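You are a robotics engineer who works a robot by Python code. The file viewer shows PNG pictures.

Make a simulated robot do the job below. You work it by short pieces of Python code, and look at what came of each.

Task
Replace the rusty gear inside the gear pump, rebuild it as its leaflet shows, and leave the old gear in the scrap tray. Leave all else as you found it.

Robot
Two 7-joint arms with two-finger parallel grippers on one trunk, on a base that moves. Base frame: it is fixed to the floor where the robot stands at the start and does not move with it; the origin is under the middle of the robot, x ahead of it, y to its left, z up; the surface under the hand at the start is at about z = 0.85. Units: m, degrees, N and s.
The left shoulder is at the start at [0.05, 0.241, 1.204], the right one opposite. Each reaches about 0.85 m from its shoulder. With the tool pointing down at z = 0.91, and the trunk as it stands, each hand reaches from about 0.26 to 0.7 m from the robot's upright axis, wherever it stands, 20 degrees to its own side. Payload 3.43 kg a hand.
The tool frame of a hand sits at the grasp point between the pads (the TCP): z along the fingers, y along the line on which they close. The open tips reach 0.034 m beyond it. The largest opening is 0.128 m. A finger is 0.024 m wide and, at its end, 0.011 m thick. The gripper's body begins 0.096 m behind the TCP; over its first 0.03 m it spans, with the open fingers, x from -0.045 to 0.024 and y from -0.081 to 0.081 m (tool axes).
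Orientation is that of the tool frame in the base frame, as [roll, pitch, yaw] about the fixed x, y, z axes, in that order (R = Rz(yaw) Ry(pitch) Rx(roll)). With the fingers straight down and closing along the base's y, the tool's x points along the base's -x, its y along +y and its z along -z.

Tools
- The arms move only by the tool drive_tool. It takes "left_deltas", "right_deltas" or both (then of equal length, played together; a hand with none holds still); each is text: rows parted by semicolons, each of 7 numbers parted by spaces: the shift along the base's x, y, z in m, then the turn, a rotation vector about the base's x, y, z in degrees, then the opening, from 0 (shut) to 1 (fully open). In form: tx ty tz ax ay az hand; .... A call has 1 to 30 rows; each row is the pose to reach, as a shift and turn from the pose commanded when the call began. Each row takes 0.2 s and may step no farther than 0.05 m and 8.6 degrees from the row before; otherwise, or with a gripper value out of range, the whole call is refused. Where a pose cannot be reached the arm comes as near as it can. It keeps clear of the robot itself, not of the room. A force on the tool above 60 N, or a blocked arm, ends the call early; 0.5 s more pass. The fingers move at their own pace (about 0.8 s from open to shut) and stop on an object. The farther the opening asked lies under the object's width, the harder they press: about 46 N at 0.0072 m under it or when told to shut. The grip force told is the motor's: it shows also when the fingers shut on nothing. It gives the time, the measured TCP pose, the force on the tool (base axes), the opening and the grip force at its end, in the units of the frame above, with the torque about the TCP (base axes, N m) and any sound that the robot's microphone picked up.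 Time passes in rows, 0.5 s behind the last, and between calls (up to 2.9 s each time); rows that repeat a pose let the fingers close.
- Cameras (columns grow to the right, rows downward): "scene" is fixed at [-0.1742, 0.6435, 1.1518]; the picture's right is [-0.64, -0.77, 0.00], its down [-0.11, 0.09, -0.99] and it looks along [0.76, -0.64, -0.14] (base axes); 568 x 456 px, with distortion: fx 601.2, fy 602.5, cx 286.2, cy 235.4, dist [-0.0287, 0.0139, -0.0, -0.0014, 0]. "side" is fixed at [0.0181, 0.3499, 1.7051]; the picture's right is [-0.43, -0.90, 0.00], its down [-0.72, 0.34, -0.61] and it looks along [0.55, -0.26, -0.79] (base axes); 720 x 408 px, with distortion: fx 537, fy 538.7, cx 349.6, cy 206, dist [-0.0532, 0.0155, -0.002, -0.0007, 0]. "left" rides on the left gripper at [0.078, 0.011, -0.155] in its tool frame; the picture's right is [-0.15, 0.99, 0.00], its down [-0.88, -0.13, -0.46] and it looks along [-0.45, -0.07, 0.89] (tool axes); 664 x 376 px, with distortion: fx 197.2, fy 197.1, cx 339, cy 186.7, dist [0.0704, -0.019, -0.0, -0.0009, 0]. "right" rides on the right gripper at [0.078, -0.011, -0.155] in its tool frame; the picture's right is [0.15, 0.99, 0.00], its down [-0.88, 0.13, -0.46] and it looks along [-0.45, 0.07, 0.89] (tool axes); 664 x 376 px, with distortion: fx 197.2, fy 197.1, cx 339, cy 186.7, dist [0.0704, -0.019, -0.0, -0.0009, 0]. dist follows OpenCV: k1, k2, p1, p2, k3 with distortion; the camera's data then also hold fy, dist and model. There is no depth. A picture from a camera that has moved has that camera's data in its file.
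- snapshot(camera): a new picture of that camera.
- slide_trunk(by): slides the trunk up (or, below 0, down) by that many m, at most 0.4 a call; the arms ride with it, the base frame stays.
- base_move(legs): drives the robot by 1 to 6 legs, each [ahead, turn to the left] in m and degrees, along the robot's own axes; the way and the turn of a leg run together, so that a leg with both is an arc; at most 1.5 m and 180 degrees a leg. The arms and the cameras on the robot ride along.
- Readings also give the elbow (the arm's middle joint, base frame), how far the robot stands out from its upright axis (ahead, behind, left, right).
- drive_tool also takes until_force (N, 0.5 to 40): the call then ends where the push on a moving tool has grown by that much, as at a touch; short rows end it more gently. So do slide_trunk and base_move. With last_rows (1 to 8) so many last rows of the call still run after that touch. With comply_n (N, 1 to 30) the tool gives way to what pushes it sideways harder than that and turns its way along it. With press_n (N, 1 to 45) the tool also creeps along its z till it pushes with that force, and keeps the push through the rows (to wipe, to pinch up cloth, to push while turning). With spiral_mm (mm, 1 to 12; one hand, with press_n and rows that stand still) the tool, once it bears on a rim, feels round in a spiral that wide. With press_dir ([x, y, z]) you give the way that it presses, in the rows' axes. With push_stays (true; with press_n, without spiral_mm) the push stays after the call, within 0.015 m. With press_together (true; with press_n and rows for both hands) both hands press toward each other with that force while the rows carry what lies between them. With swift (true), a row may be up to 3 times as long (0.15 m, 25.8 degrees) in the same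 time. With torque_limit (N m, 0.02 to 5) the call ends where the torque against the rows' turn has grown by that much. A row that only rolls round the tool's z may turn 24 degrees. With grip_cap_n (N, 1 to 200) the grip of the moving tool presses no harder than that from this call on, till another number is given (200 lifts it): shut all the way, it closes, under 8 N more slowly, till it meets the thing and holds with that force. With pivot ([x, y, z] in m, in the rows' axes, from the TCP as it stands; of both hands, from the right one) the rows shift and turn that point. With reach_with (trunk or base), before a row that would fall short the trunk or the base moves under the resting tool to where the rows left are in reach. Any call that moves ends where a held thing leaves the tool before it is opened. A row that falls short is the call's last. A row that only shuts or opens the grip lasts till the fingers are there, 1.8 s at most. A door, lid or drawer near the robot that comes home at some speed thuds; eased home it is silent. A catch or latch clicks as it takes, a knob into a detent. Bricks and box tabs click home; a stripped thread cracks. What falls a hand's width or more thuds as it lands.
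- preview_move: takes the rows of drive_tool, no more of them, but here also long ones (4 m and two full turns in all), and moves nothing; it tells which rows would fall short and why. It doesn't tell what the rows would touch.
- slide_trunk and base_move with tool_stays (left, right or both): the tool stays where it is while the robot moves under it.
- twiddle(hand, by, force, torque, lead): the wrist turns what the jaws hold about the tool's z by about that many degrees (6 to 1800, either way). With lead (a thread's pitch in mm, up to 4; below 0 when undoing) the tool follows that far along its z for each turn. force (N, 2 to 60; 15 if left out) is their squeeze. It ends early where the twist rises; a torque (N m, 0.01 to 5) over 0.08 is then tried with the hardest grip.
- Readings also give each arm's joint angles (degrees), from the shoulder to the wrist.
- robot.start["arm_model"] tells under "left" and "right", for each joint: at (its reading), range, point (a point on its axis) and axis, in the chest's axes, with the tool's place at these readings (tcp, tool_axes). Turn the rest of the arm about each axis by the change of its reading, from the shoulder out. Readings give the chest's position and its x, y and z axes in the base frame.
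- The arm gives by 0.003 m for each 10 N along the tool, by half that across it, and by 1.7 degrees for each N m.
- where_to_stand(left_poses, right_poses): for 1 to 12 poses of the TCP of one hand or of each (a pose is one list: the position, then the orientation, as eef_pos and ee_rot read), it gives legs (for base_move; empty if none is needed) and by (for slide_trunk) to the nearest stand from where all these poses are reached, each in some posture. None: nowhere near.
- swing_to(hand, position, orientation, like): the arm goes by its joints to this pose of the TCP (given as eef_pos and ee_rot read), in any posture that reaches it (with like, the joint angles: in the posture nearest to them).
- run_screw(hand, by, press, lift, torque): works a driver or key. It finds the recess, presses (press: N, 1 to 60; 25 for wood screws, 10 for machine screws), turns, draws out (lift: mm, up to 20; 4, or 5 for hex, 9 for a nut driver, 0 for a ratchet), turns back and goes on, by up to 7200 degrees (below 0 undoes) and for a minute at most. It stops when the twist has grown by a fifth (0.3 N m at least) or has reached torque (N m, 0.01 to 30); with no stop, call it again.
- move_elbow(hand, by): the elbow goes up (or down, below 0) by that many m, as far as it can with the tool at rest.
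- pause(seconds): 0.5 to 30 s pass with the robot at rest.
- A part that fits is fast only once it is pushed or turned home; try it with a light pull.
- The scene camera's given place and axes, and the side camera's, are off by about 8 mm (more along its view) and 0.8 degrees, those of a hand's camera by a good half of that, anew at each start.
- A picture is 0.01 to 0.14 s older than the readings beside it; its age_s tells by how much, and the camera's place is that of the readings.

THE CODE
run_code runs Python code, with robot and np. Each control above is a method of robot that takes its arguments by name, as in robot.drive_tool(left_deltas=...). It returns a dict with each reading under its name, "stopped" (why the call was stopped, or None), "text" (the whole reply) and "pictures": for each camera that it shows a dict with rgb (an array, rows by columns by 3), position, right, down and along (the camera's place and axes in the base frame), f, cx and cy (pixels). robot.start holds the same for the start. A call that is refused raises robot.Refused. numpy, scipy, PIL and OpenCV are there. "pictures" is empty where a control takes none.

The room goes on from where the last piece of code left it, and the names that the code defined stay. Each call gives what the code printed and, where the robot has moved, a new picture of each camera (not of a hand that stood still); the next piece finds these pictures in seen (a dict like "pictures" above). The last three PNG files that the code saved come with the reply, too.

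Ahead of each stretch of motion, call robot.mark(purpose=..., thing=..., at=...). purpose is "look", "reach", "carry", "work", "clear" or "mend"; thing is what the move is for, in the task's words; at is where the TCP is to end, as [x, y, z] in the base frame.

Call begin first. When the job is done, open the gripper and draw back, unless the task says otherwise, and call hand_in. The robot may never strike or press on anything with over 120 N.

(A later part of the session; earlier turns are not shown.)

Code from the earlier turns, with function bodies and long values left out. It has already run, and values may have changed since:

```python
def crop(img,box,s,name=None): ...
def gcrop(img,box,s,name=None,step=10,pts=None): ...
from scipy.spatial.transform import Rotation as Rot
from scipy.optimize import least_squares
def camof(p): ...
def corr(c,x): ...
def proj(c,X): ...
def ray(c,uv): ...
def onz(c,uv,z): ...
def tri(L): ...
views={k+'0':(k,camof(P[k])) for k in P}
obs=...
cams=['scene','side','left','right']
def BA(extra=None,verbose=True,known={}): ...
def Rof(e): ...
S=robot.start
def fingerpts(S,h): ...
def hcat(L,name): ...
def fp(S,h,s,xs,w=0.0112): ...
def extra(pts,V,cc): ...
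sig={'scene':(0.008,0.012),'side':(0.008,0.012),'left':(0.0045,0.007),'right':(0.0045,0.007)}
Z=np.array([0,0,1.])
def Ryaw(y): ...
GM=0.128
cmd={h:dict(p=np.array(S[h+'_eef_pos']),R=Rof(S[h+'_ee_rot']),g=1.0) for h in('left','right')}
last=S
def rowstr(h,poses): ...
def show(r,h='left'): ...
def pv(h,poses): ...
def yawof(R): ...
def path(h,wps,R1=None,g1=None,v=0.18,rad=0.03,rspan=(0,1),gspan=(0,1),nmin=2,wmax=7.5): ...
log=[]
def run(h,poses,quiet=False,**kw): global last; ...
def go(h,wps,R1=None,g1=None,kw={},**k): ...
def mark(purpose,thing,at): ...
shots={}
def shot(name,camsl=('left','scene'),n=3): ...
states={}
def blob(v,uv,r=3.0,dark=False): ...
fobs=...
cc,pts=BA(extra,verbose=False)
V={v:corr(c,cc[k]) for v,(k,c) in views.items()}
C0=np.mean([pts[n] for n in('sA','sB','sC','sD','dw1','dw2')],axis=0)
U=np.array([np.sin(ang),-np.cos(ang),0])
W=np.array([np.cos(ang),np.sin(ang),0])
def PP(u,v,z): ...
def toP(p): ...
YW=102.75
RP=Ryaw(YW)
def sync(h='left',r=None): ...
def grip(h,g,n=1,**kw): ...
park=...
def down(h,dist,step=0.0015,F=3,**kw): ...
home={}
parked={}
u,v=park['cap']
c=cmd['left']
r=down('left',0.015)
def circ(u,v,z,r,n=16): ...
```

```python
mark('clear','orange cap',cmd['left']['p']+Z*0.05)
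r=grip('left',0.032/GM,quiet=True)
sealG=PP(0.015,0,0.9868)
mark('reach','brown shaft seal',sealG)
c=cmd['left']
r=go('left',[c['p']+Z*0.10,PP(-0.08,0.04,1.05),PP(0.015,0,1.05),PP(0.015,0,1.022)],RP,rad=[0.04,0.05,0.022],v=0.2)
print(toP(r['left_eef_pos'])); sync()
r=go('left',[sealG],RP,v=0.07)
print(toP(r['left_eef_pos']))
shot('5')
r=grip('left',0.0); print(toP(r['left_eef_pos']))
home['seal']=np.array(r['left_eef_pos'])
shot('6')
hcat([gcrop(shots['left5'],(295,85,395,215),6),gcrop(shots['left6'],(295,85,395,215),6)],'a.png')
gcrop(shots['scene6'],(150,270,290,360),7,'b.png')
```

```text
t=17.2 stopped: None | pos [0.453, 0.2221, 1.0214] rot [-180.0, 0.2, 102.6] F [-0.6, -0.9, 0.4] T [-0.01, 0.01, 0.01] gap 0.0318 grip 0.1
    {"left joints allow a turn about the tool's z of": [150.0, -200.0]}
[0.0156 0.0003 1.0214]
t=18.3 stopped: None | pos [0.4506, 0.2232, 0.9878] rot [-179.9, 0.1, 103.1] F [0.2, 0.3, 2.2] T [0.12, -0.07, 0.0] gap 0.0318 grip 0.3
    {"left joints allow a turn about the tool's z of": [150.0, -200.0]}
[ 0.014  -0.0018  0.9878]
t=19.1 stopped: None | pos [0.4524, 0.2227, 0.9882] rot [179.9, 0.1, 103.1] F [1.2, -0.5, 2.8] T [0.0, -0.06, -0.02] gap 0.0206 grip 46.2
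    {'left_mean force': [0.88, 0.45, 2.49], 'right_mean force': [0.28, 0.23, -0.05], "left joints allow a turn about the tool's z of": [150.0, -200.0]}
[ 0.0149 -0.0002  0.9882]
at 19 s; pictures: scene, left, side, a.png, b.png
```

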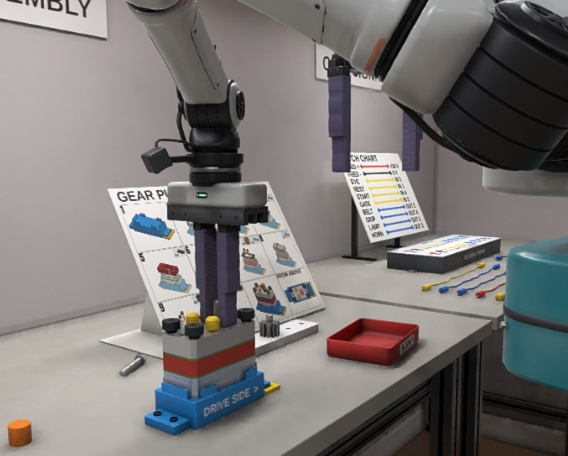

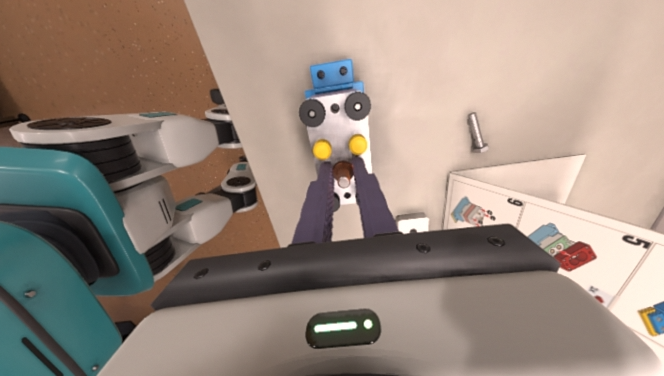

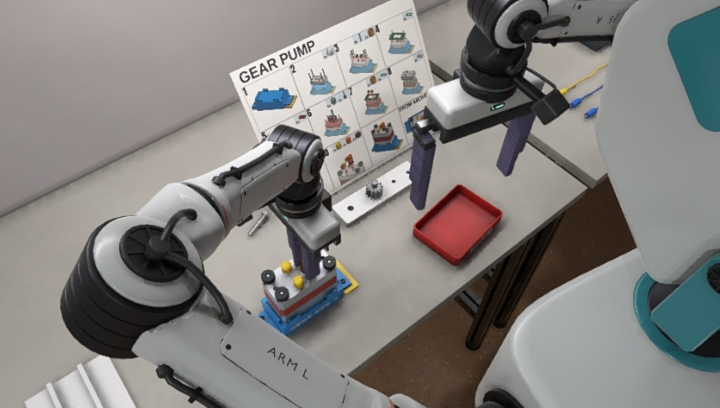

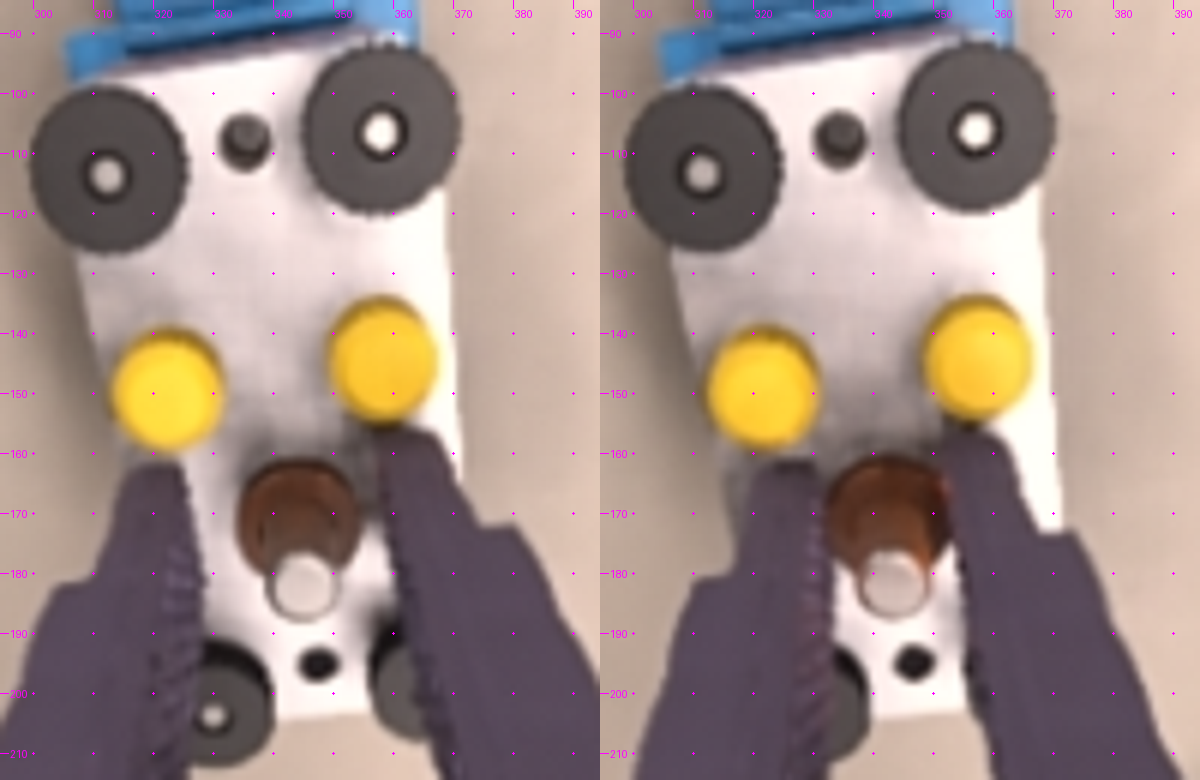

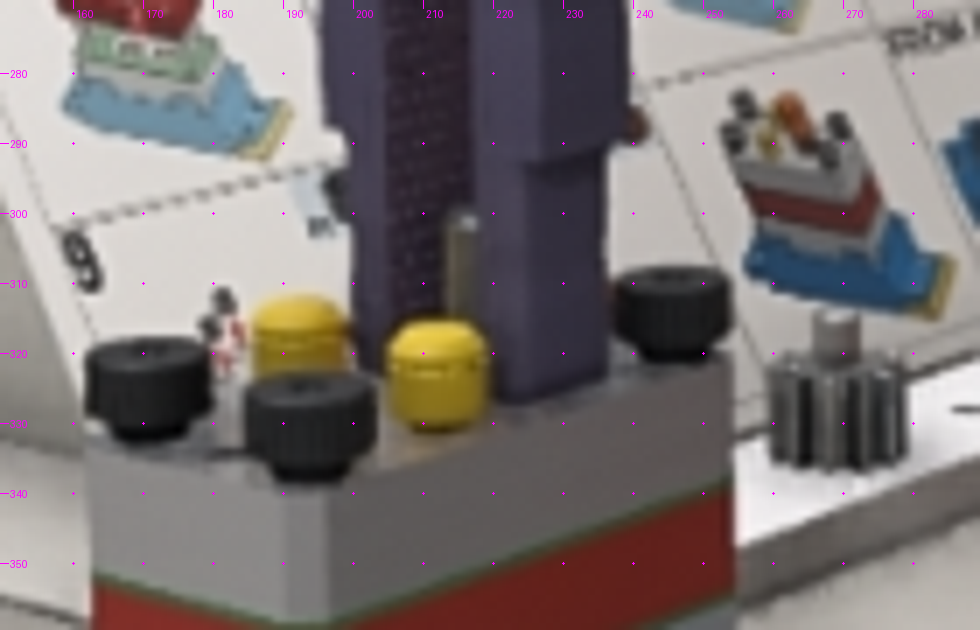

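```python
mark('work','pull the brown seal off the shaft',PP(0.015,0,1.03))
sync(); cmd['left']['p'][2]-=0.001
c=cmd['left']; p0=c['p'].copy()
r=run('left',[(p0+Z*d,c['R'],0) for d in np.linspace(0.004,0.042,9)],until_force=20)
print(toP(r['left_eef_pos']))
shot('7')
gcrop(shots['scene7'],(150,250,290,360),7,'b.png')
```

```text
t=21.3 stopped: None | pos [0.4508, 0.224, 1.0307] rot [-180.0, 0.2, 103.1] F [0.5, 0.3, 0.4] T [0.0, -0.01, 0.02] gap 0.0206 grip 46.3
    {"left joints allow a turn about the tool's z of": [150.0, -200.0]}
[ 0.0133 -0.0014  1.0307]
at 21 s; pictures: scene, left, side, b.png
```

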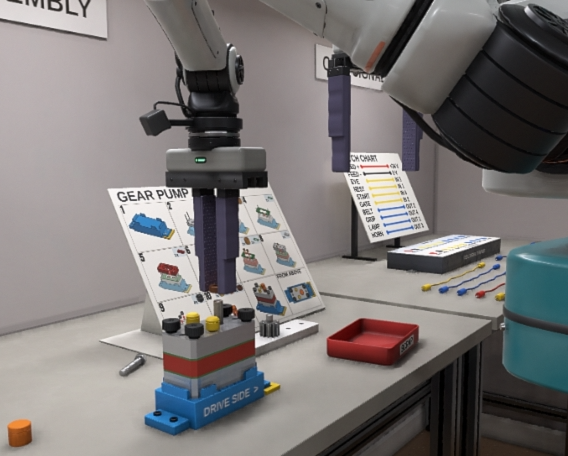

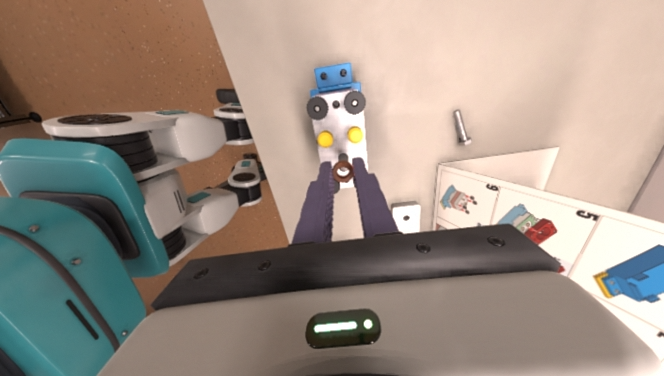

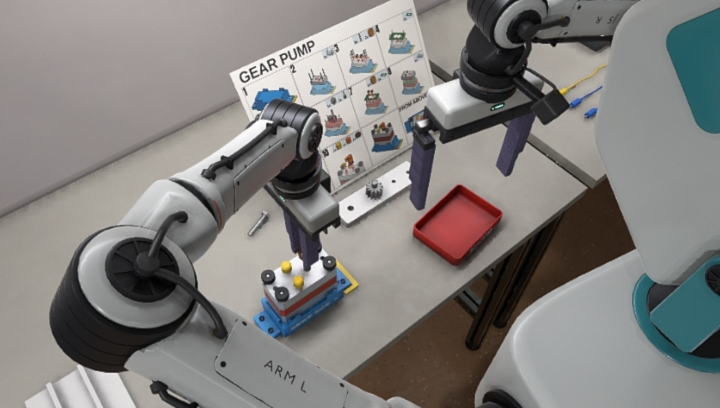

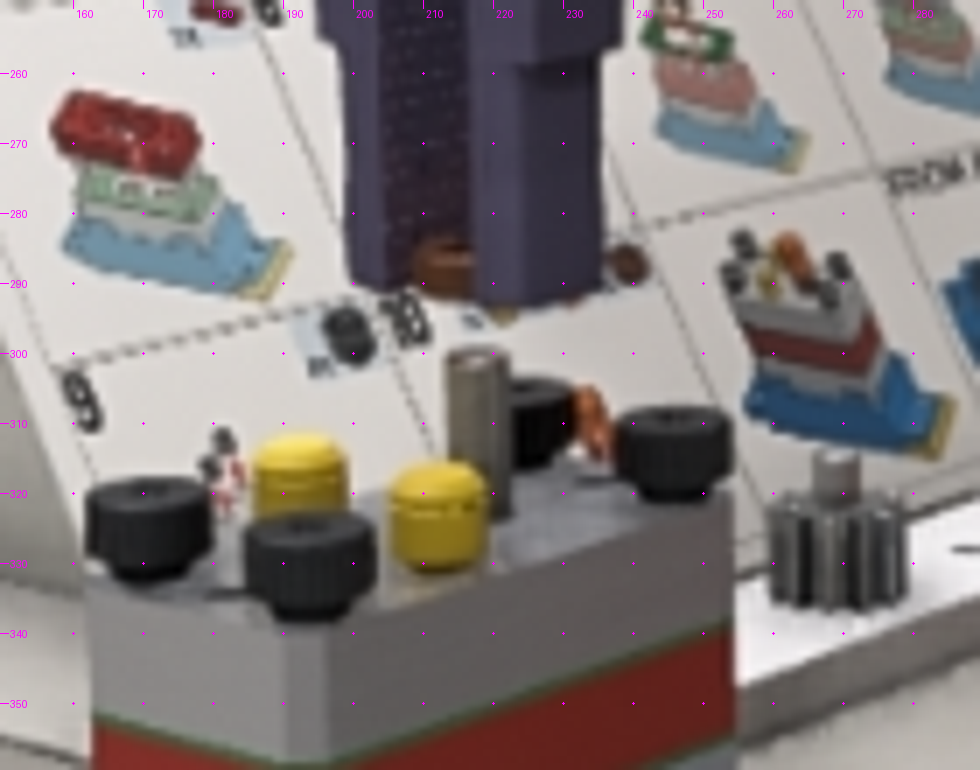

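```python
s=robot.snapshot(camera='left'); print(s.keys()); print(s['text'])
def tcp_from_cam(c,h='left'):
    c0=views[h+'0'][1]; R0=Rof(S[h+'_ee_rot']); p0=np.array(S[h+'_eef_pos'])
    Rtc=R0.T@c0['R']; ptc=R0.T@(c0['pos']-p0)
    R=c['R']@Rtc.T; return c['pos']-R@ptc, Rot.from_matrix(R).as_euler('xyz',degrees=True)
for k in '1234567':
    print(k,tcp_from_cam(views['left'+k][1]),states['left'+k]['left_eef_pos'],states['left'+k]['chest position'],states['left'+k]['left_joint angles'])
```

```text
dict_keys(['stopped', 'text', 'taken', 'pictures'])
taken
1 (array([0.4537, 0.2224, 1.0497]), array([179.9667,  -0.2354, 102.8841])) [0.4536, 0.2211, 1.0488] [-0.0001, -0.0, 1.2035] [-48.8, 140.9, 49.9, 102.4, 118.7, -74.3, -29.0]
2 (array([0.4522, 0.223 , 1.0042]), array([179.7248,   0.1163, 102.4214])) [0.4525, 0.2225, 1.0043] [-0.0001, -0.0007, 1.2027] [-53.6, 140.2, 48.6, 104.5, 113.8, -69.2, -27.3]
3 (array([0.4508, 0.2233, 1.0115]), array([179.8484,   0.0547, 102.4317])) [0.4528, 0.2221, 1.0122] [-0.0001, -0.0007, 1.2028] [-52.8, 140.0, 48.9, 104.4, 114.5, -70.1, -27.6]
4 (array([0.5021, 0.4555, 0.8843]), array([179.7776,   0.1017, 102.4878])) [0.5042, 0.4547, 0.8865] [-0.001, 0.0007, 1.2039] [-65.3, 129.6, 30.5, 75.4, 119.2, -57.7, -69.3]
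5 (array([0.4493, 0.2253, 0.9879]), array([-179.9839,    0.1337,  102.9347])) [0.4506, 0.2232, 0.9878] [0.0008, -0.0002, 1.2046] [-51.5, 143.1, 41.7, 105.2, 116.3, -62.9, -28.1]
6 (array([0.4502, 0.2241, 0.9873]), array([179.7735,   0.0867, 103.0374])) [0.4524, 0.2227, 0.9882] [0.0009, -0.0003, 1.2046] [-51.4, 143.2, 41.6, 105.3, 116.1, -62.7, -28.0]
7 (array([0.4507, 0.2247, 1.0288]), array([179.9088,   0.2515, 102.9443])) [0.4508, 0.224, 1.0307] [-0.0004, -0.0004, 1.2029] [-48.1, 141.5, 45.4, 104.2, 118.8, -69.5, -29.2]
at 21 s; pictures: none, as the robot has not moved
```

```python
# nominal mounts
def mount(h):
    sg=1 if h=='left' else -1
    Rs=[];ps=[]
    for v,(k,c) in views.items():
        if k==h:
            st=states.get(v,S); R=Rof(st[h+'_ee_rot']); Rs.append(R.T@c['R']); ps.append(R.T@(c['pos']-np.array(st[h+'_eef_pos'])))
    print(h,np.mean(ps,0),np.std(ps,0),len(ps))
    return np.mean(ps,0),Rot.from_matrix(Rs).mean().as_matrix()
pm,Rm=mount('left'); print(Rm.T); pr,Rr=mount('right'); print(Rr.T)
Mir=np.diag([1,-1,1.])
MNT={'left':(np.array([0.078,0.011,-0.155]),Rm),'right':(np.array([0.078,-0.011,-0.155]),Mir@Rm@np.diag([-1,1,1.]))}
print(MNT['right'][1].T)
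# auto features in the left views
def feats(v,names):
    out={}
    for n in names:
        uv=proj(V[v],pts[n])[0]; d=np.linalg.norm(pts[n]-V[v]['pos']); px=197/d
        if n[0]=='s': b=blob(v,uv,0.0042*px+0.5)
        elif n[0]=='d': b=blob(v,uv,0.0055*px+0.5,True)
        else: b=blob(v,uv,0.0065*px+0.5,True)
        out[n]=b
    return out
ims=[]
for v,nm in [('left2',['sA','sB','fLN','fLF']),('left3',['sA','sB','fLN','fLF']),('left5',['sA','sB','sC','dw2','fLN','fLF']),('left6',['sA','sB','dw2','fLN','fLF']),('left7',['sA','sB','fLN','fLF'])]:
    f=feats(v,nm); print(v,f)
    for n,b in f.items(): obs[n][v]=b
    ims.append(gcrop(shots[v],(295,55,380,210),3.5,pts=list(f.values()),step=50))
hcat(ims,'a.png')
hcat([gcrop(shots['scene'+k],(192,y-15,242,y+10),9,step=5) for k,y in(('2',310),('6',323),('7',292))],'b.png')
hcat([gcrop(shots['left'+k],(315,150,370,195),12,step=5) for k in('6','7')],'c.png')
```

```text
left [ 0.0776  0.0122 -0.1556] [0.0007 0.0008 0.001 ] 8
[[-0.147   0.9891 -0.0006]
 [-0.8804 -0.1311 -0.4558]
 [-0.4509 -0.0664  0.8901]]
right [ 0.0776 -0.0131 -0.1543] [0. 0. 0.] 1
[[ 0.1491  0.9888 -0.    ]
 [-0.8808  0.1328 -0.4545]
 [-0.4494  0.0678  0.8908]]
[[ 0.147   0.9891  0.0006]
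 [-0.8804  0.1311 -0.4558]
 [-0.4509  0.0664  0.8901]]
left2 {'sA': (311.39, 109.93), 'sB': (353.22, 102.93), 'fLN': (319.14, 74.73), 'fLF': (340.25, 70.6)}
left3 {'sA': (312.62, 109.29), 'sB': (352.93, 102.56), 'fLN': (319.9, 75.14), 'fLF': (340.61, 71.34)}
left5 {'sA': (312.51, 113.73), 'sB': (358.0, 106.6), 'sC': (330.06, 203.84), 'dw2': (347.67, 195.33), 'fLN': (320.92, 75.0), 'fLF': (343.35, 71.16)}
left6 {'sA': (311.63, 113.34), 'sB': (357.22, 106.2), 'dw2': (346.97, 195.04), 'fLN': (320.03, 74.75), 'fLF': (342.45, 70.77)}
left7 {'sA': (316.85, 108.39), 'sB': (354.32, 102.54), 'fLN': (322.98, 76.27), 'fLF': (342.45, 72.97)}
at 21 s; pictures: a.png, b.png, c.png
```

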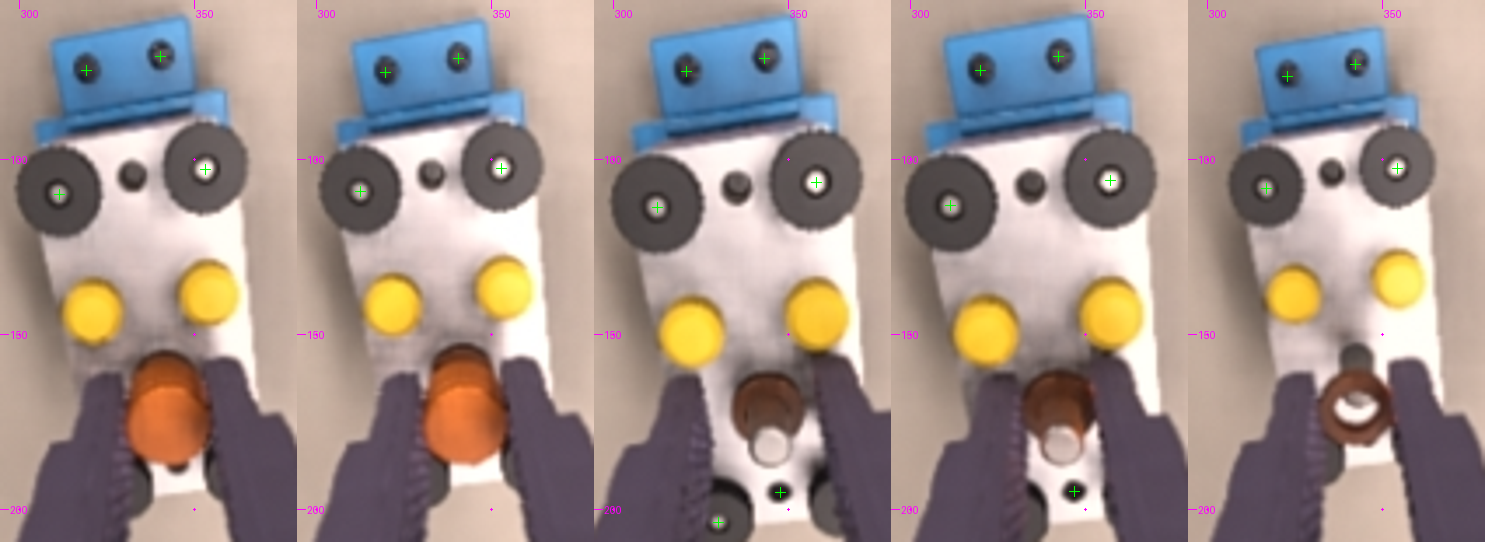

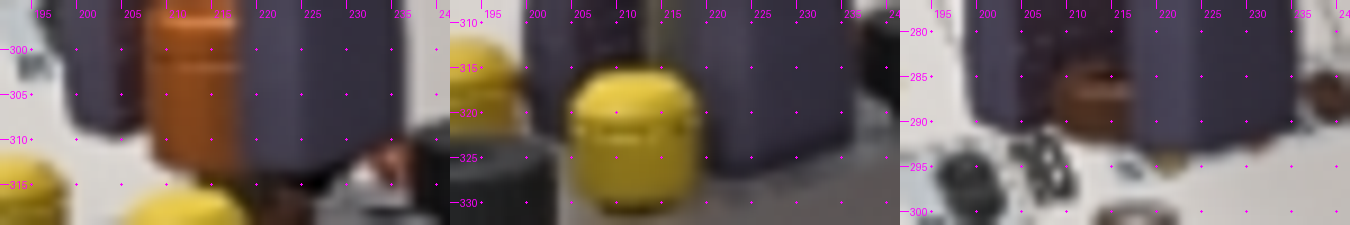

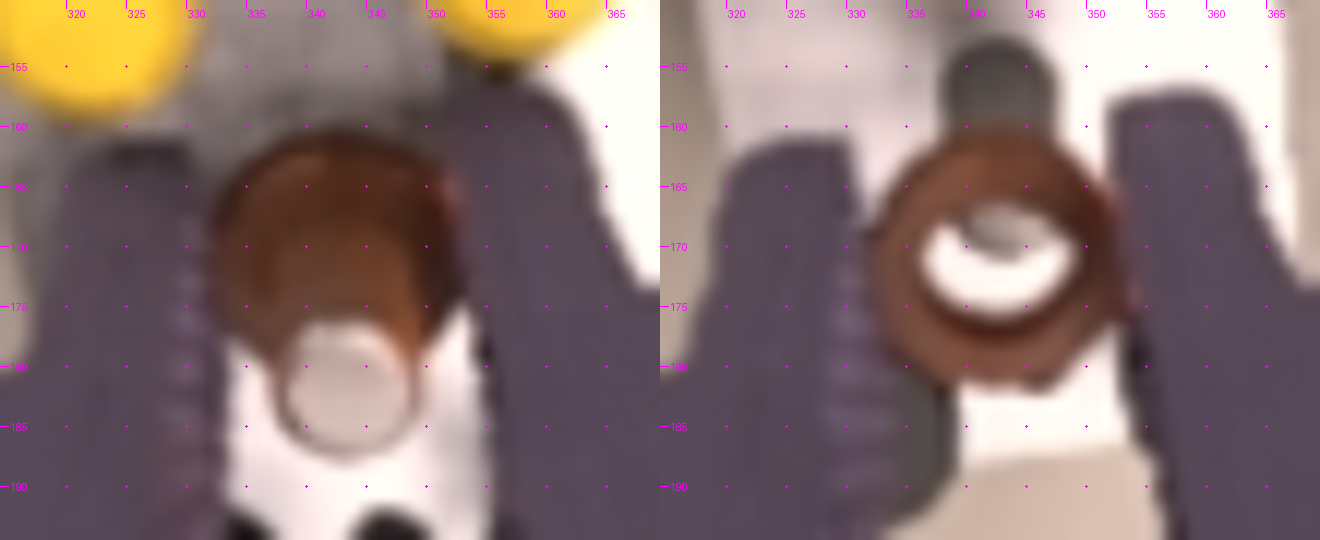

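```python
MNT={'left':(np.array([0.0778,0.0115,-0.1553]),Rm),'right':(np.array([0.0778,-0.0115,-0.1553]),Mir@Rm@np.diag([-1,1,1.]))}
for v in ('left0','right0','scene0','side0'): states[v]={k:x for k,x in S.items() if k not in('pictures','arm_model')}
def tcp_meas(v):
    h,c=views[v]; st=states[v]; pm,Rm_=MNT[h]
    R2=c['R']@Rm_.T; p2=c['pos']-R2@pm
    R1=Rof(st[h+'_ee_rot']); p1=np.array(st[h+'_eef_pos'])
    return (p1+p2)/2, Rot.from_matrix([R1,R2]).mean().as_matrix()
def handcam(v,p,R,cc):
    h,c=views[v]; d=dict(c); d['pos']=p+R@MNT[h][0]; d['R']=R@MNT[h][1]; return corr(d,cc[h])
fobs2=[(v,h+('0' if s is S else '1'),sd,xs,uv) for v,s,h,sd,xs,uv in fobs]
fobs2+=[('scene0','left2',1,1,(204.3,310.3)),('scene0','left7',1,1,(204.7,291.6)),('left7','left7',-1,1,(330.2,161)),('left7','left7',1,1,(351.7,158))]
obs['shaft']={'left6':(343.3,181.9),'left5':(344.9,182.3),'scene0':(217.4,300.0),'side0':(305.4,257.5)}
pts['shaft']=PP(0.015,0,0.981)
centred=[('left2','shaft'),('left6','shaft')]
TT={}
def BA2(verbose=True,more=None):
    global cc,pts,V
    names=list(obs); hv=sorted({v for n in obs for v in obs[n] if views[v][0] in('left','right')}|{f[1] for f in fobs2})
    M={v:tcp_meas(v) for v in hv}; nP=len(names)
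    def unpack(x):
        c_={c:x[6*i:6*i+6] for i,c in enumerate(cams)}
        p_={n:x[26+3*i:29+3*i] for i,n in enumerate(names)}
        o=26+3*nP; T={v:(M[v][0]+x[o+6*i:o+6*i+3],Rot.from_rotvec(x[o+6*i+3:o+6*i+6]).as_matrix()@M[v][1]) for i,v in enumerate(hv)}
        Vv={v:handcam(v,*T[v],c_) for v in hv}
        for k in('scene','side'):
            d=corr(views[k+'0'][1],c_[k])
            for v in views:
                if views[v][0]==k: Vv[v]=d
        return c_,p_,T,Vv
    def res(x):
        c_,p_,T,Vv=unpack(x); r=[]
        by={}
        for n in names:
            for v,uv in obs[n].items(): by.setdefault(v,[]).append((p_[n],uv))
        for v,L in by.items(): r+=list(((proj(Vv[v],np.array([a for a,b in L]))-np.array([b for a,b in L]))/0.25).ravel())
        for c in cams: r+=list(c_[c][:3]/sig[c][0])+list(c_[c][3:]/sig[c][1])
        o=26+3*nP; d=x[o:].reshape(-1,6); r+=list((d[:,:3]/0.0005).ravel())+list((d[:,3:]/np.radians(0.1)).ravel())
        for v,t,sd,xs,uv in fobs2:
            h=views[t][0]; p,R=T[t]; g=states[t][h+'_finger_gap']/2+x[25]
            r+=list((proj(Vv[v],p+R@np.array([xs*(0.0112+x[24]),sd*g,0.034]))[0]-uv)/0.5)
        r+=[x[24]/0.001,x[25]/0.0005]
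        for v,n in centred: p,R=T[v]; r.append(((p_[n]-p)@R[:,1])/0.00015)
        r+=[(p_['sA'][2]-p_['sC'][2])/0.0003,(p_['sA'][2]-p_['sB'][2])/0.0003,(p_['sA'][2]-p_['sD'][2])/0.0003,(p_['nA'][2]-p_['nC'][2])/0.0004,(p_['H1'][2]-p_['H4'][2])/0.0005,(p_['mNR'][2]-p_['mNL'][2])/0.001,(p_['mFL'][2]-p_['mNL'][2])/0.001]
        if more: r+=list(more(p_,T,Vv))
        return np.array(r)
    x0=np.r_[np.ravel([cc[c] for c in cams]),0,0,np.ravel([pts[n] for n in names]),np.zeros(6*len(hv))]
    s=least_squares(res,x0,x_scale=0.001,loss='soft_l1',f_scale=2,max_nfev=15)
    cc,p_,T,Vv=unpack(s.x); pts.update(p_); TT.update(T); V.update(Vv)
    if verbose:
        print('cost',s.cost,len(s.fun),'w,g',s.x[24:26])
        for c in cams: print(c,cc[c][:3]*1000,np.degrees(cc[c][3:]))
        for v in hv: print(v,T[v][0],toP(T[v][0]),Rot.from_matrix(T[v][1]).as_euler('xyz',degrees=True).round(2),'d',((T[v][0]-M[v][0])*1000).round(1))
        for n in names: print(n,toP(pts[n]),'maxres %.2f'%max(np.abs(proj(V[v],pts[n])[0]-uv).max() for v,uv in obs[n].items()))
BA2()
print(cmd['left'])
```

```text
cost 61.31519765463606 333 w,g [-0.     0.001]
scene [ 8.7769 -6.7702  6.8462] [ 0.7682 -0.2258  0.2208]
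side [-4.3937  5.8579 -3.0436] [ 0.2623  0.1603 -0.186 ]
left [-4.2875  1.0717 -3.9486] [-0.1951  0.1235  0.1459]
right [ 3.5392  0.6798 -0.7111] [-0.0865  0.3308  0.284 ]
left0 [0.3458 0.3808 1.2072] [-0.1629 -0.0693  1.2072] [-179.93    0.07 -179.94] d [ 0.1 -0.3 -0.1]
left1 [0.4543 0.2208 1.0499] [0.0172 0.0013 1.0499] [-179.92   -0.23  103.05] d [-0.2 -0.4  0.3]
left2 [0.453  0.2221 1.0044] [0.0156 0.0003 1.0044] [179.71   0.04 102.48] d [-0.2 -0.1 -0.3]
left3 [0.4531 0.2225 1.0123] [0.0153 0.0005 1.0123] [179.85   0.03 102.62] d [0.5 0.3 0. ]
left5 [0.4511 0.2235 0.9881] [ 0.0138 -0.0013  0.9881] [-179.94    0.12  103.1 ] d [ 0.2 -0.2 -0.2]
left6 [0.4522 0.2232 0.9882] [ 0.0143 -0.0002  0.9882] [179.93   0.1  103.23] d [ 0.   0.4 -0. ]
left7 [0.4512 0.2238 1.0298] [ 0.0136 -0.0011  1.0298] [180.     0.16 103.11] d [-0.4 -0.1 -0.4]
right0 [0.3716 0.0163 1.1767] [ 0.1983 -0.1245  1.1767] [179.84   0.07 179.93] d [0.1 0.7 1.1]
sA [-0.046  -0.0194  0.9667] maxres 0.28
sB [-0.0461  0.0197  0.9667] maxres 0.36
dw1 [-0.0459  0.0002  0.9529] maxres 0.23
dw2 [0.0466 0.0004 0.9527] maxres 0.42
pn [-0.0131 -0.0172  0.969 ] maxres 0.44
pf [-0.0135  0.0169  0.969 ] maxres 0.36
or [0.015  0.0003 0.9887] maxres 0.28
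fLN [-0.0767 -0.0143  0.8628] maxres 0.53
fLF [-0.0768  0.0137  0.8627] maxres 0.21
fRN [ 0.0773 -0.0132  0.8611] maxres 0.05
nA [-0.0465 -0.0204  0.9683] maxres 0.08
nB [-0.0467  0.0189  0.9683] maxres 0.36
nC [ 0.0453 -0.0202  0.9683] maxres 0.12
H1 [0.1891 0.1071 0.8634] maxres 0.17
H3 [0.3017 0.1072 0.8631] maxres 0.14
H4 [0.3414 0.1075 0.8634] maxres 0.12
gtop [0.2487 0.1064 0.8993] maxres 0.10
mNR [-0.3156 -0.1083  0.8501] maxres 0.19
mNL [-0.4567 -0.1081  0.8507] maxres 0.09
mFL [-0.4582  0.1292  0.8509] maxres 0.19
sC [ 0.046  -0.0194  0.9668] maxres 0.17
sD [0.046  0.0198 0.9667] maxres 0.13
shaft [0.0148 0.0001 0.9831] maxres 0.27
{'p': array([0.4524, 0.2227, 1.0292]), 'R': array([[-0.2267,  0.974 ,  0.0021],
       [ 0.974 ,  0.2267, -0.0013],
       [-0.0017,  0.0017, -1.    ]]), 'g': 0}
at 21 s; pictures: none, as the robot has not moved
```

```python
C0=C0+W*0.0002
cmd['left']['p']=TT['left7'][0].copy(); cmd['left']['R']=TT['left7'][1].copy()
home['cap']=TT['left2']; home['seal']=TT['left6']
KP={'left':np.ones(3)*0.3**2,'right':np.ones(3)*0.6**2}; KR={'left':0.08**2,'right':0.1**2}
def kupdate(h,p,R,sp=0.6,sr=0.12):
    c=cmd[h]; K=KP[h]/(KP[h]+sp**2); c['p']=c['p']+K*(p-c['p']); KP[h]=KP[h]*(1-K)
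    k=KR[h]/(KR[h]+sr**2); rv=Rot.from_matrix(R@c['R'].T).as_rotvec(); c['R']=Rot.from_rotvec(rv*k).as_matrix()@c['R']; KR[h]*=(1-k)
def show(r,h='left'):
    p=np.array(r[h+'_eef_pos']); F=np.array(r.get(h+'_mean force',r[h+'_wrist_force']))
    print('t=%.1f'%r['clock'],h,'P',toP(p),'cmd',toP(cmd[h]['p']),'rot',r[h+'_ee_rot'],'Fuvz',np.round([F@U,F@W,F[2]],1),'T',r[h+'_wrist_torque'],'gap',r[h+'_finger_gap'],'grip',r[h+'_grip_force'])
    if r['stopped']: print('   STOP:',r['stopped'])
    ex={k:v for k,v in r.items() if k not in S and 'allow a turn' not in k and 'mean force' not in k and not k.startswith('stopped')}
    if ex: print('   ',ex)
def run(h,poses,quiet=False,free=None,**kw):
    global last
    for i in range(0,len(poses),30):
        ch=poses[i:i+30]; c0=dict(cmd[h])
        r=robot.drive_tool(**{h+'_deltas':rowstr(h,ch)},**kw); last=r; log.append({k:v for k,v in r.items() if k!='pictures'})
        p=np.array(r[h+'_eef_pos']); R=Rof(r[h+'_ee_rot']); F=np.array(r[h+'_wrist_force'])
        L=np.linalg.norm(ch[-1][0]-c0['p']); KP[h]=KP[h]+min(0.3,L*3)**2; KR[h]+=min(0.08,L)**2
        if r['stopped']:
            line=np.array([c0['p']]+[q[0] for q in ch]); best=None
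            for j in range(len(line)-1):
                d=line[j+1]-line[j]; t=np.clip((p-line[j])@d/max(d@d,1e-12),0,1); q=line[j]+t*d
                if best is None or np.linalg.norm(q-p)<best[0]-1e-9: best=(np.linalg.norm(q-p),q,j)
            same=all(np.allclose(q[1],c0['R'],atol=0.01) for q in ch)
            cmd[h]=dict(p=best[1].copy(),R=ch[best[2]][1].copy() if same else R,g=ch[best[2]][2]); KP[h][2]+=0.7**2
            break
        cmd[h]=dict(p=ch[-1][0].copy(),R=ch[-1][1].copy(),g=ch[-1][2])
        if 'press_n' in kw: cmd[h]['p'][2]=p[2]; KP[h][2]+=1.5**2
        elif (free or (free is None and L>0.02)) and np.linalg.norm(F)<2 and np.linalg.norm(p-cmd[h]['p'])<0.004: kupdate(h,p,R)
    if not quiet: show(r,h)
    return r
u,v=park['seal']
mark('carry','brown seal to the bench',PP(u,v,0.884))
r=go('left',[PP(-0.02,0.005,1.04),PP(-0.11,0.03,1.03),PP(u,v,0.96),PP(u,v,0.891)],RP,rad=[0.02,0.05,0.04],v=0.2)
r=down('left',0.012)
parked['seal']=(cmd['left']['p'].copy(),cmd['left']['R'].copy())
shot('8')
gcrop(shots['left8'],(300,130,390,210),8,'a.png')
```

```text
t=23.9 left P [-0.1988  0.0385  0.8898] cmd [-0.1996  0.0395  0.8906] rot [179.9, -0.1, 102.5] Fuvz [-0.8 -0.  -0.5] T [-0.01, -0.01, 0.01] gap 0.0206 grip 45.7
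t=25.6 left P [-0.1999  0.0403  0.8841] cmd [-0.1996  0.0395  0.8841] rot [179.9, -0.1, 102.5] Fuvz [-0.1 -0.2 -0.5] T [-0.01, -0.01, -0.01] gap 0.0206 grip 45.9
   STOP: stopped in row 6 (left hand): the force on the tool changed by as much as was asked; the commanded pose now lies on the row's line, as far along as the tool got
at 26 s; pictures: scene, left, side, a.png
```

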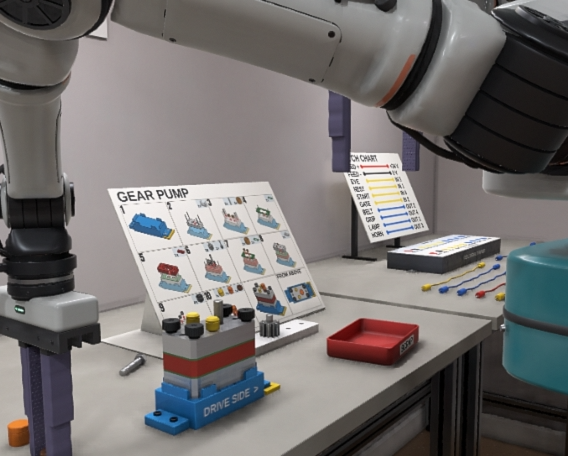

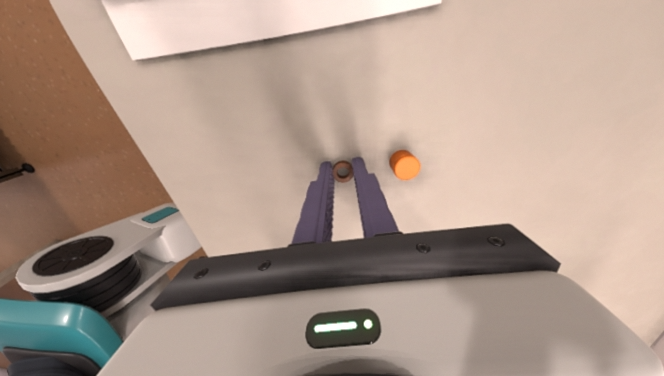

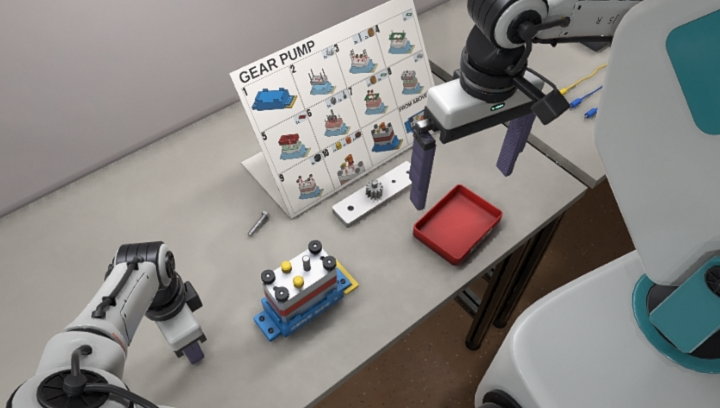

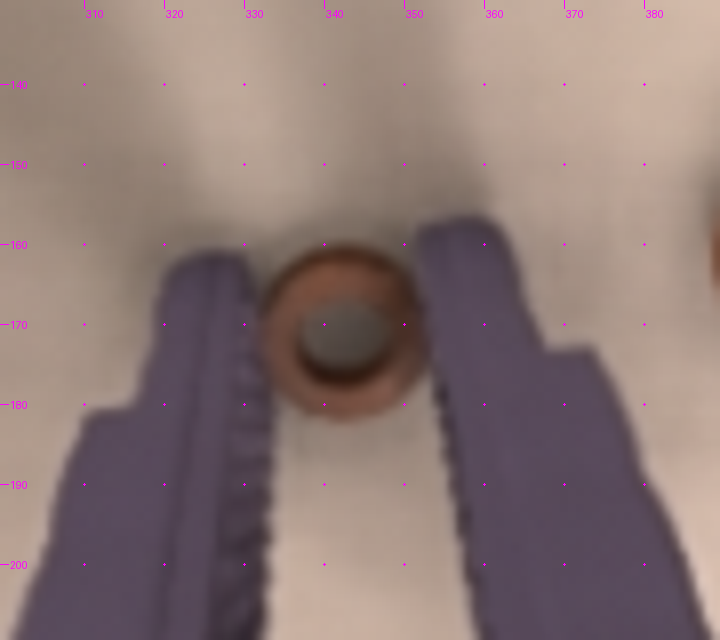

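```python
NUT={'A':(-0.046,-0.0196),'B':(-0.046,0.0196),'C':(0.046,-0.0196),'D':(0.046,0.0196)}
def pv(h,poses):
    r=robot.preview_move(**{h+'_deltas':rowstr(h,poses)}); print(r['text'])
for yw in (YW,YW+90,YW+180):
    print(yw)
    pv('right',[(PP(0.30,-0.03,1.12),Ryaw(180),.3),(PP(0.30,-0.03,1.12),Ryaw(yw),.3),(PP(-0.015,0,1.06),Ryaw(yw),.3),(PP(-0.015,0,0.96),Ryaw(yw),.3),(PP(-0.015,0,1.04),Ryaw(yw),.3),(np.array([0.474,-0.096,1.0]),Ryaw(yw),.3),(np.array([0.474,-0.096,0.91]),Ryaw(yw),.3),(PP(0.2487,0.1064,0.98),Ryaw(yw),.3),(PP(0.2487,0.1064,0.92),Ryaw(yw),.3)])
```

```text
102.75
right hand would fall short: row 3, 4, 5, 6, 8, 9 (row 3: the arm would meet the robot's body; short by 0.121 m and 0.0 degrees; no clear posture reaches the last pose from here; it does with the base 0.1 m ahead and 0.0 to the left; it does with the tool turned by [13.0, -8.0, 0.0] degrees about the base axes; with reach_with the robot looks for a place from which the rows are in reach)
192.75
right hand would fall short: row 3, 4, 5, 6, 8, 9 (row 3: the arm would meet the robot's body; short by 0.118 m and 0.0 degrees; no clear posture reaches the last pose from here; it does with the base 0.1 m ahead and 0.0 to the left; it does with the tool turned by [13.0, -8.0, 0.0] degrees about the base axes; with reach_with the robot looks for a place from which the rows are in reach)
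282.75
right hand would fall short: row 2, 3, 4, 5, 6, 7, 8, 9 (row 2: joint 6, 7 at its end (1 is at the shoulder); short by 0.002 m and 45.0 degrees; no clear posture reaches the last pose from here; it does with the base 0.1 m ahead and 0.0 to the left; it does with the tool turned by [3.0, -15.0, 0.0] degrees about the base axes; with reach_with the robot looks for a place from which the rows are in reach)
at 26 s; pictures: scene, side
```

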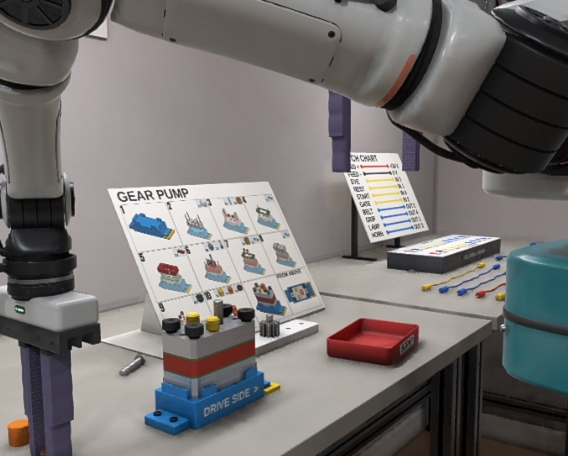

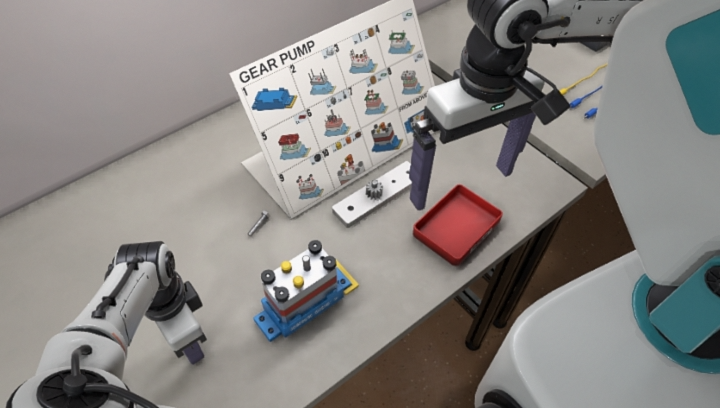

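```python
def wts(h,L):
    r=robot.where_to_stand(**{h+'_poses':[[*map(float,p),180.0,0.0,float(((y+180)%360)-180)] for p,y in L]}); return r['text'].replace('\n','; ')
tray=[onz(V['side0'],uv,0.874) for uv in [(458,184),(502,212),(456,259),(413,226)]]
print([toP(t) for t in tray]); TC=np.mean(tray,0); print(TC,toP(TC))
G=PP(0.2487,0.1064,0)
for h in('left','right'):
    print(h)
    print(' gear',wts(h,[(G+Z*0.92,YW),(G+Z*0.98,YW)]))
    print(' tray c',wts(h,[(np.r_[TC[:2],0.92],YW),(np.r_[TC[:2],0.98],YW)]))
    print(' tray l',wts(h,[(np.r_[0.462,-0.058,0.92],YW),(np.r_[0.462,-0.058,0.98],YW)]))
    print(' idler',wts(h,[(PP(-0.015,0,0.96),YW),(PP(-0.015,0,1.05),YW)]))
    print(' all',wts(h,[(PP(-0.015,0,0.96),YW),(PP(-0.015,0,1.05),YW),(G+Z*0.92,YW),(np.r_[TC[:2],0.92],YW)]))
```

```text
[array([0.3934, 0.0133, 0.874 ]), array([ 0.4108, -0.0902,  0.874 ]), array([ 0.2636, -0.1109,  0.874 ]), array([ 0.2513, -0.0078,  0.874 ])]
[ 0.4745 -0.0951  0.874 ] [ 0.3298 -0.0489  0.874 ]
left
 gear legs: [[0.15, 0.0]]; by: 0.0
 tray c legs: [[0.0, -15.0]]; by: 0.0
 tray l legs: [[0.0, -90.0], [0.075, 0.0], [0.0, 90.0]]; by: 0.0
 idler legs: []; by: 0.0
 all legs: [[0.0, -26.6], [0.1677, 0.0], [0.0, 26.6]]; by: 0.0
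right
 gear legs: [[0.15, 0.0]]; by: 0.0
 tray c legs: []; by: 0.0
 tray l legs: []; by: 0.0
 idler legs: [[0.0, 63.4], [0.1677, 0.0], [0.0, -63.4]]; by: 0.0
 all legs: [[0.0, 63.4], [0.1677, 0.0], [0.0, -63.4]]; by: 0.0
at 26 s; pictures: scene, side
```

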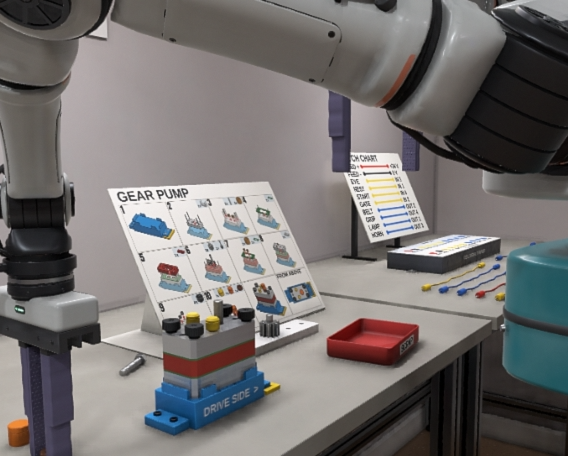

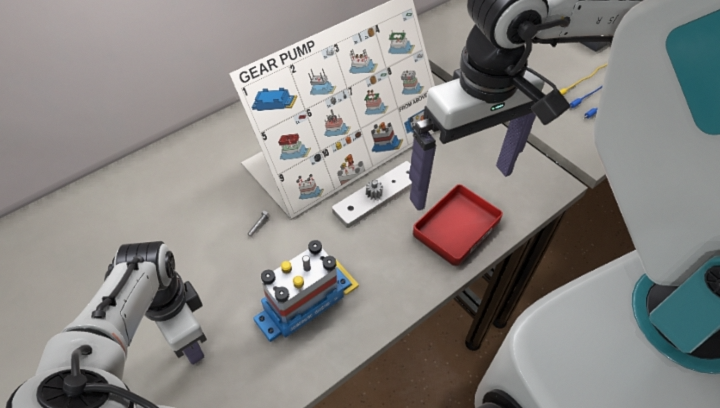

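```python
def virt(th,sh=(0,0)):
    Rz=Rot.from_euler('z',-th,degrees=True).as_matrix(); s=np.array([sh[0],sh[1],0])
    return lambda p,y:(Rz@(np.array(p)-s),Ryaw(y-th),0.3)
def pv2(L,Rr):
    r=robot.preview_move(left_deltas=rowstr('left',L),right_deltas=rowstr('right',Rr)); return r['text'].replace('\n','; ')
RW=(np.array([0.36,-0.24,1.15]),Ryaw(180),1.0)
for th in (-10,-15,-20,-25,-30):
    f=virt(th)
    A=[(PP(-0.2,0.04,1.0),Ryaw(YW),.3)]+[f(*a) for a in [(PP(-0.015,0,1.05),YW),(PP(-0.015,0,0.96),YW),(PP(-0.015,0,1.05),YW),(np.r_[TC[:2],1.0],YW),(np.r_[TC[:2],0.90],YW),(np.r_[TC[:2],0.98],YW),(G+Z*0.98,YW),(G+Z*0.92,YW),(G+Z*1.0,YW),(PP(-0.015,0,1.05),YW)]]
    B=[(PP(-0.2,0.04,1.0),Ryaw(YW),.3)]+[f(*a) for a in [(PP(-0.015,0,1.05),YW),(PP(-0.2,0.1,1.0),YW),(PP(-0.2,0.1,0.885),YW),(PP(-0.2,0.1,1.0),YW),(PP(-0.387,0,1.0),YW),(PP(-0.387,0,0.90),YW),(PP(-0.14,-0.08,0.97),YW),(PP(-0.14,-0.08,0.885),YW)]]
    print(th,'A:',pv2(A,[RW]*len(A))); print('   B:',pv2(B,[RW]*len(B)))
```

```text
-10 A: left hand would fall short: row 5, 6, 7, 8, 9, 10, 11 (row 5: joint 1, 2 at its end (1 is at the shoulder); short by 0.155 m and 0.0 degrees; another posture of the arm reaches the last pose; with reach_with the robot looks for a place from which the rows are in reach)
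   B: every row is in reach
-15 A: left hand would fall short: row 5, 6, 7, 8, 9, 10, 11 (row 5: joint 1, 2 at its end (1 is at the shoulder); short by 0.115 m and 0.0 degrees; another posture of the arm reaches the last pose; with reach_with the robot looks for a place from which the rows are in reach)
   B: every row is in reach
-20 A: left hand would fall short: row 5, 6, 7, 8, 9, 10 (row 5: joint 1, 2 at its end (1 is at the shoulder); short by 0.075 m and 0.0 degrees; another posture of the arm reaches the last pose; with reach_with the robot looks for a place from which the rows are in reach)
   B: every row is in reach
-25 A: left hand would fall short: row 5, 6, 7, 8, 9 (row 5: joint 1, 2 at its end (1 is at the shoulder); short by 0.035 m and 0.0 degrees; another posture of the arm reaches the last pose; with reach_with the robot looks for a place from which the rows are in reach)
   B: every row is in reach
-30 A: left hand would fall short: row 6, 7 (row 6: joint 1, 2 at its end (1 is at the shoulder); short by 0.077 m and 0.0 degrees; another posture of the arm reaches the last pose; with reach_with the robot looks for a place from which the rows are in reach)
   B: every row is in reach
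at 26 s; pictures: scene, side
```

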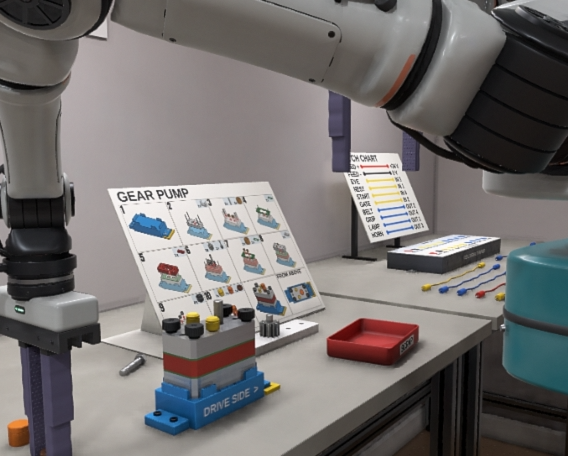

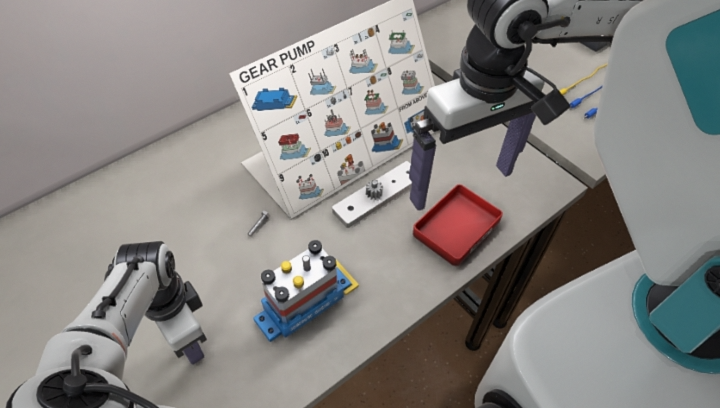

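```python
for th in (-32,-35,-38,-42):
    f=virt(th)
    TL=PP(0.31,-0.045,0)
    A=[(PP(-0.2,0.04,1.0),Ryaw(YW),.3)]+[f(*a) for a in [(PP(-0.015,0,1.05),YW),(PP(-0.015,0,0.96),YW),(PP(-0.015,0,1.05),YW),(TL+Z*1.0,YW),(TL+Z*0.90,YW),(TL+Z*0.98,YW),(G+Z*0.98,YW),(G+Z*0.92,YW),(G+Z*1.0,YW),(PP(-0.015,0,1.05),YW)]]
    B=[(PP(-0.2,0.04,1.0),Ryaw(YW),.3)]+[f(*a) for a in [(PP(.046,-.02,1.0),148),(PP(.046,-.02,0.99),238),(PP(-.046,-.02,0.99),148),(PP(-.046,-.02,0.99),58),(PP(-0.2,0.1,1.0),YW),(PP(-0.2,0.1,0.885),YW),(PP(-0.2,0.1,1.0),YW),(PP(-0.387,0,1.0),YW),(PP(-0.387,0,0.90),YW),(PP(-0.14,-0.08,0.97),YW),(PP(-0.14,-0.08,0.885),YW)]]
    print(th,'A:',robot.preview_move(left_deltas=rowstr('left',A))['text']); print('   B:',robot.preview_move(left_deltas=rowstr('left',B))['text'])
# floor-level overlay
def ring(r,z): return np.array([[r*np.cos(a),r*np.sin(a),z] for a in np.linspace(-1.6,1.6,40)])
gcrop(shots['left1'],(0,0,330,330),3.5,'a.png',step=50,pts=proj(V['left1'],np.r_[ring(0.3,0.0),ring(0.2,0.0)]))
gcrop(shots['left0'],(0,0,400,160),3.5,'b.png',step=50,pts=proj(V['left0'],np.r_[ring(0.3,0.0),ring(0.2,0.0)]))
gcrop(shots['right0'],(150,0,550,140),3.5,'c.png',step=50,pts=proj(V['right0'],np.r_[ring(0.3,0.0),ring(0.2,0.0)]))
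```

```text
-32 A: every row is in reach
   B: every row is in reach
-35 A: every row is in reach
   B: every row is in reach
-38 A: every row is in reach
   B: every row is in reach
-42 A: every row is in reach
   B: left hand would fall short: row 11, 12 (row 11: joint 2, 5 at its end (1 is at the shoulder); short by 0.112 m and 0.0 degrees; another posture of the arm reaches the last pose; with reach_with the robot looks for a place from which the rows are in reach)
at 26 s; pictures: scene, side, a.png, b.png, c.png
```

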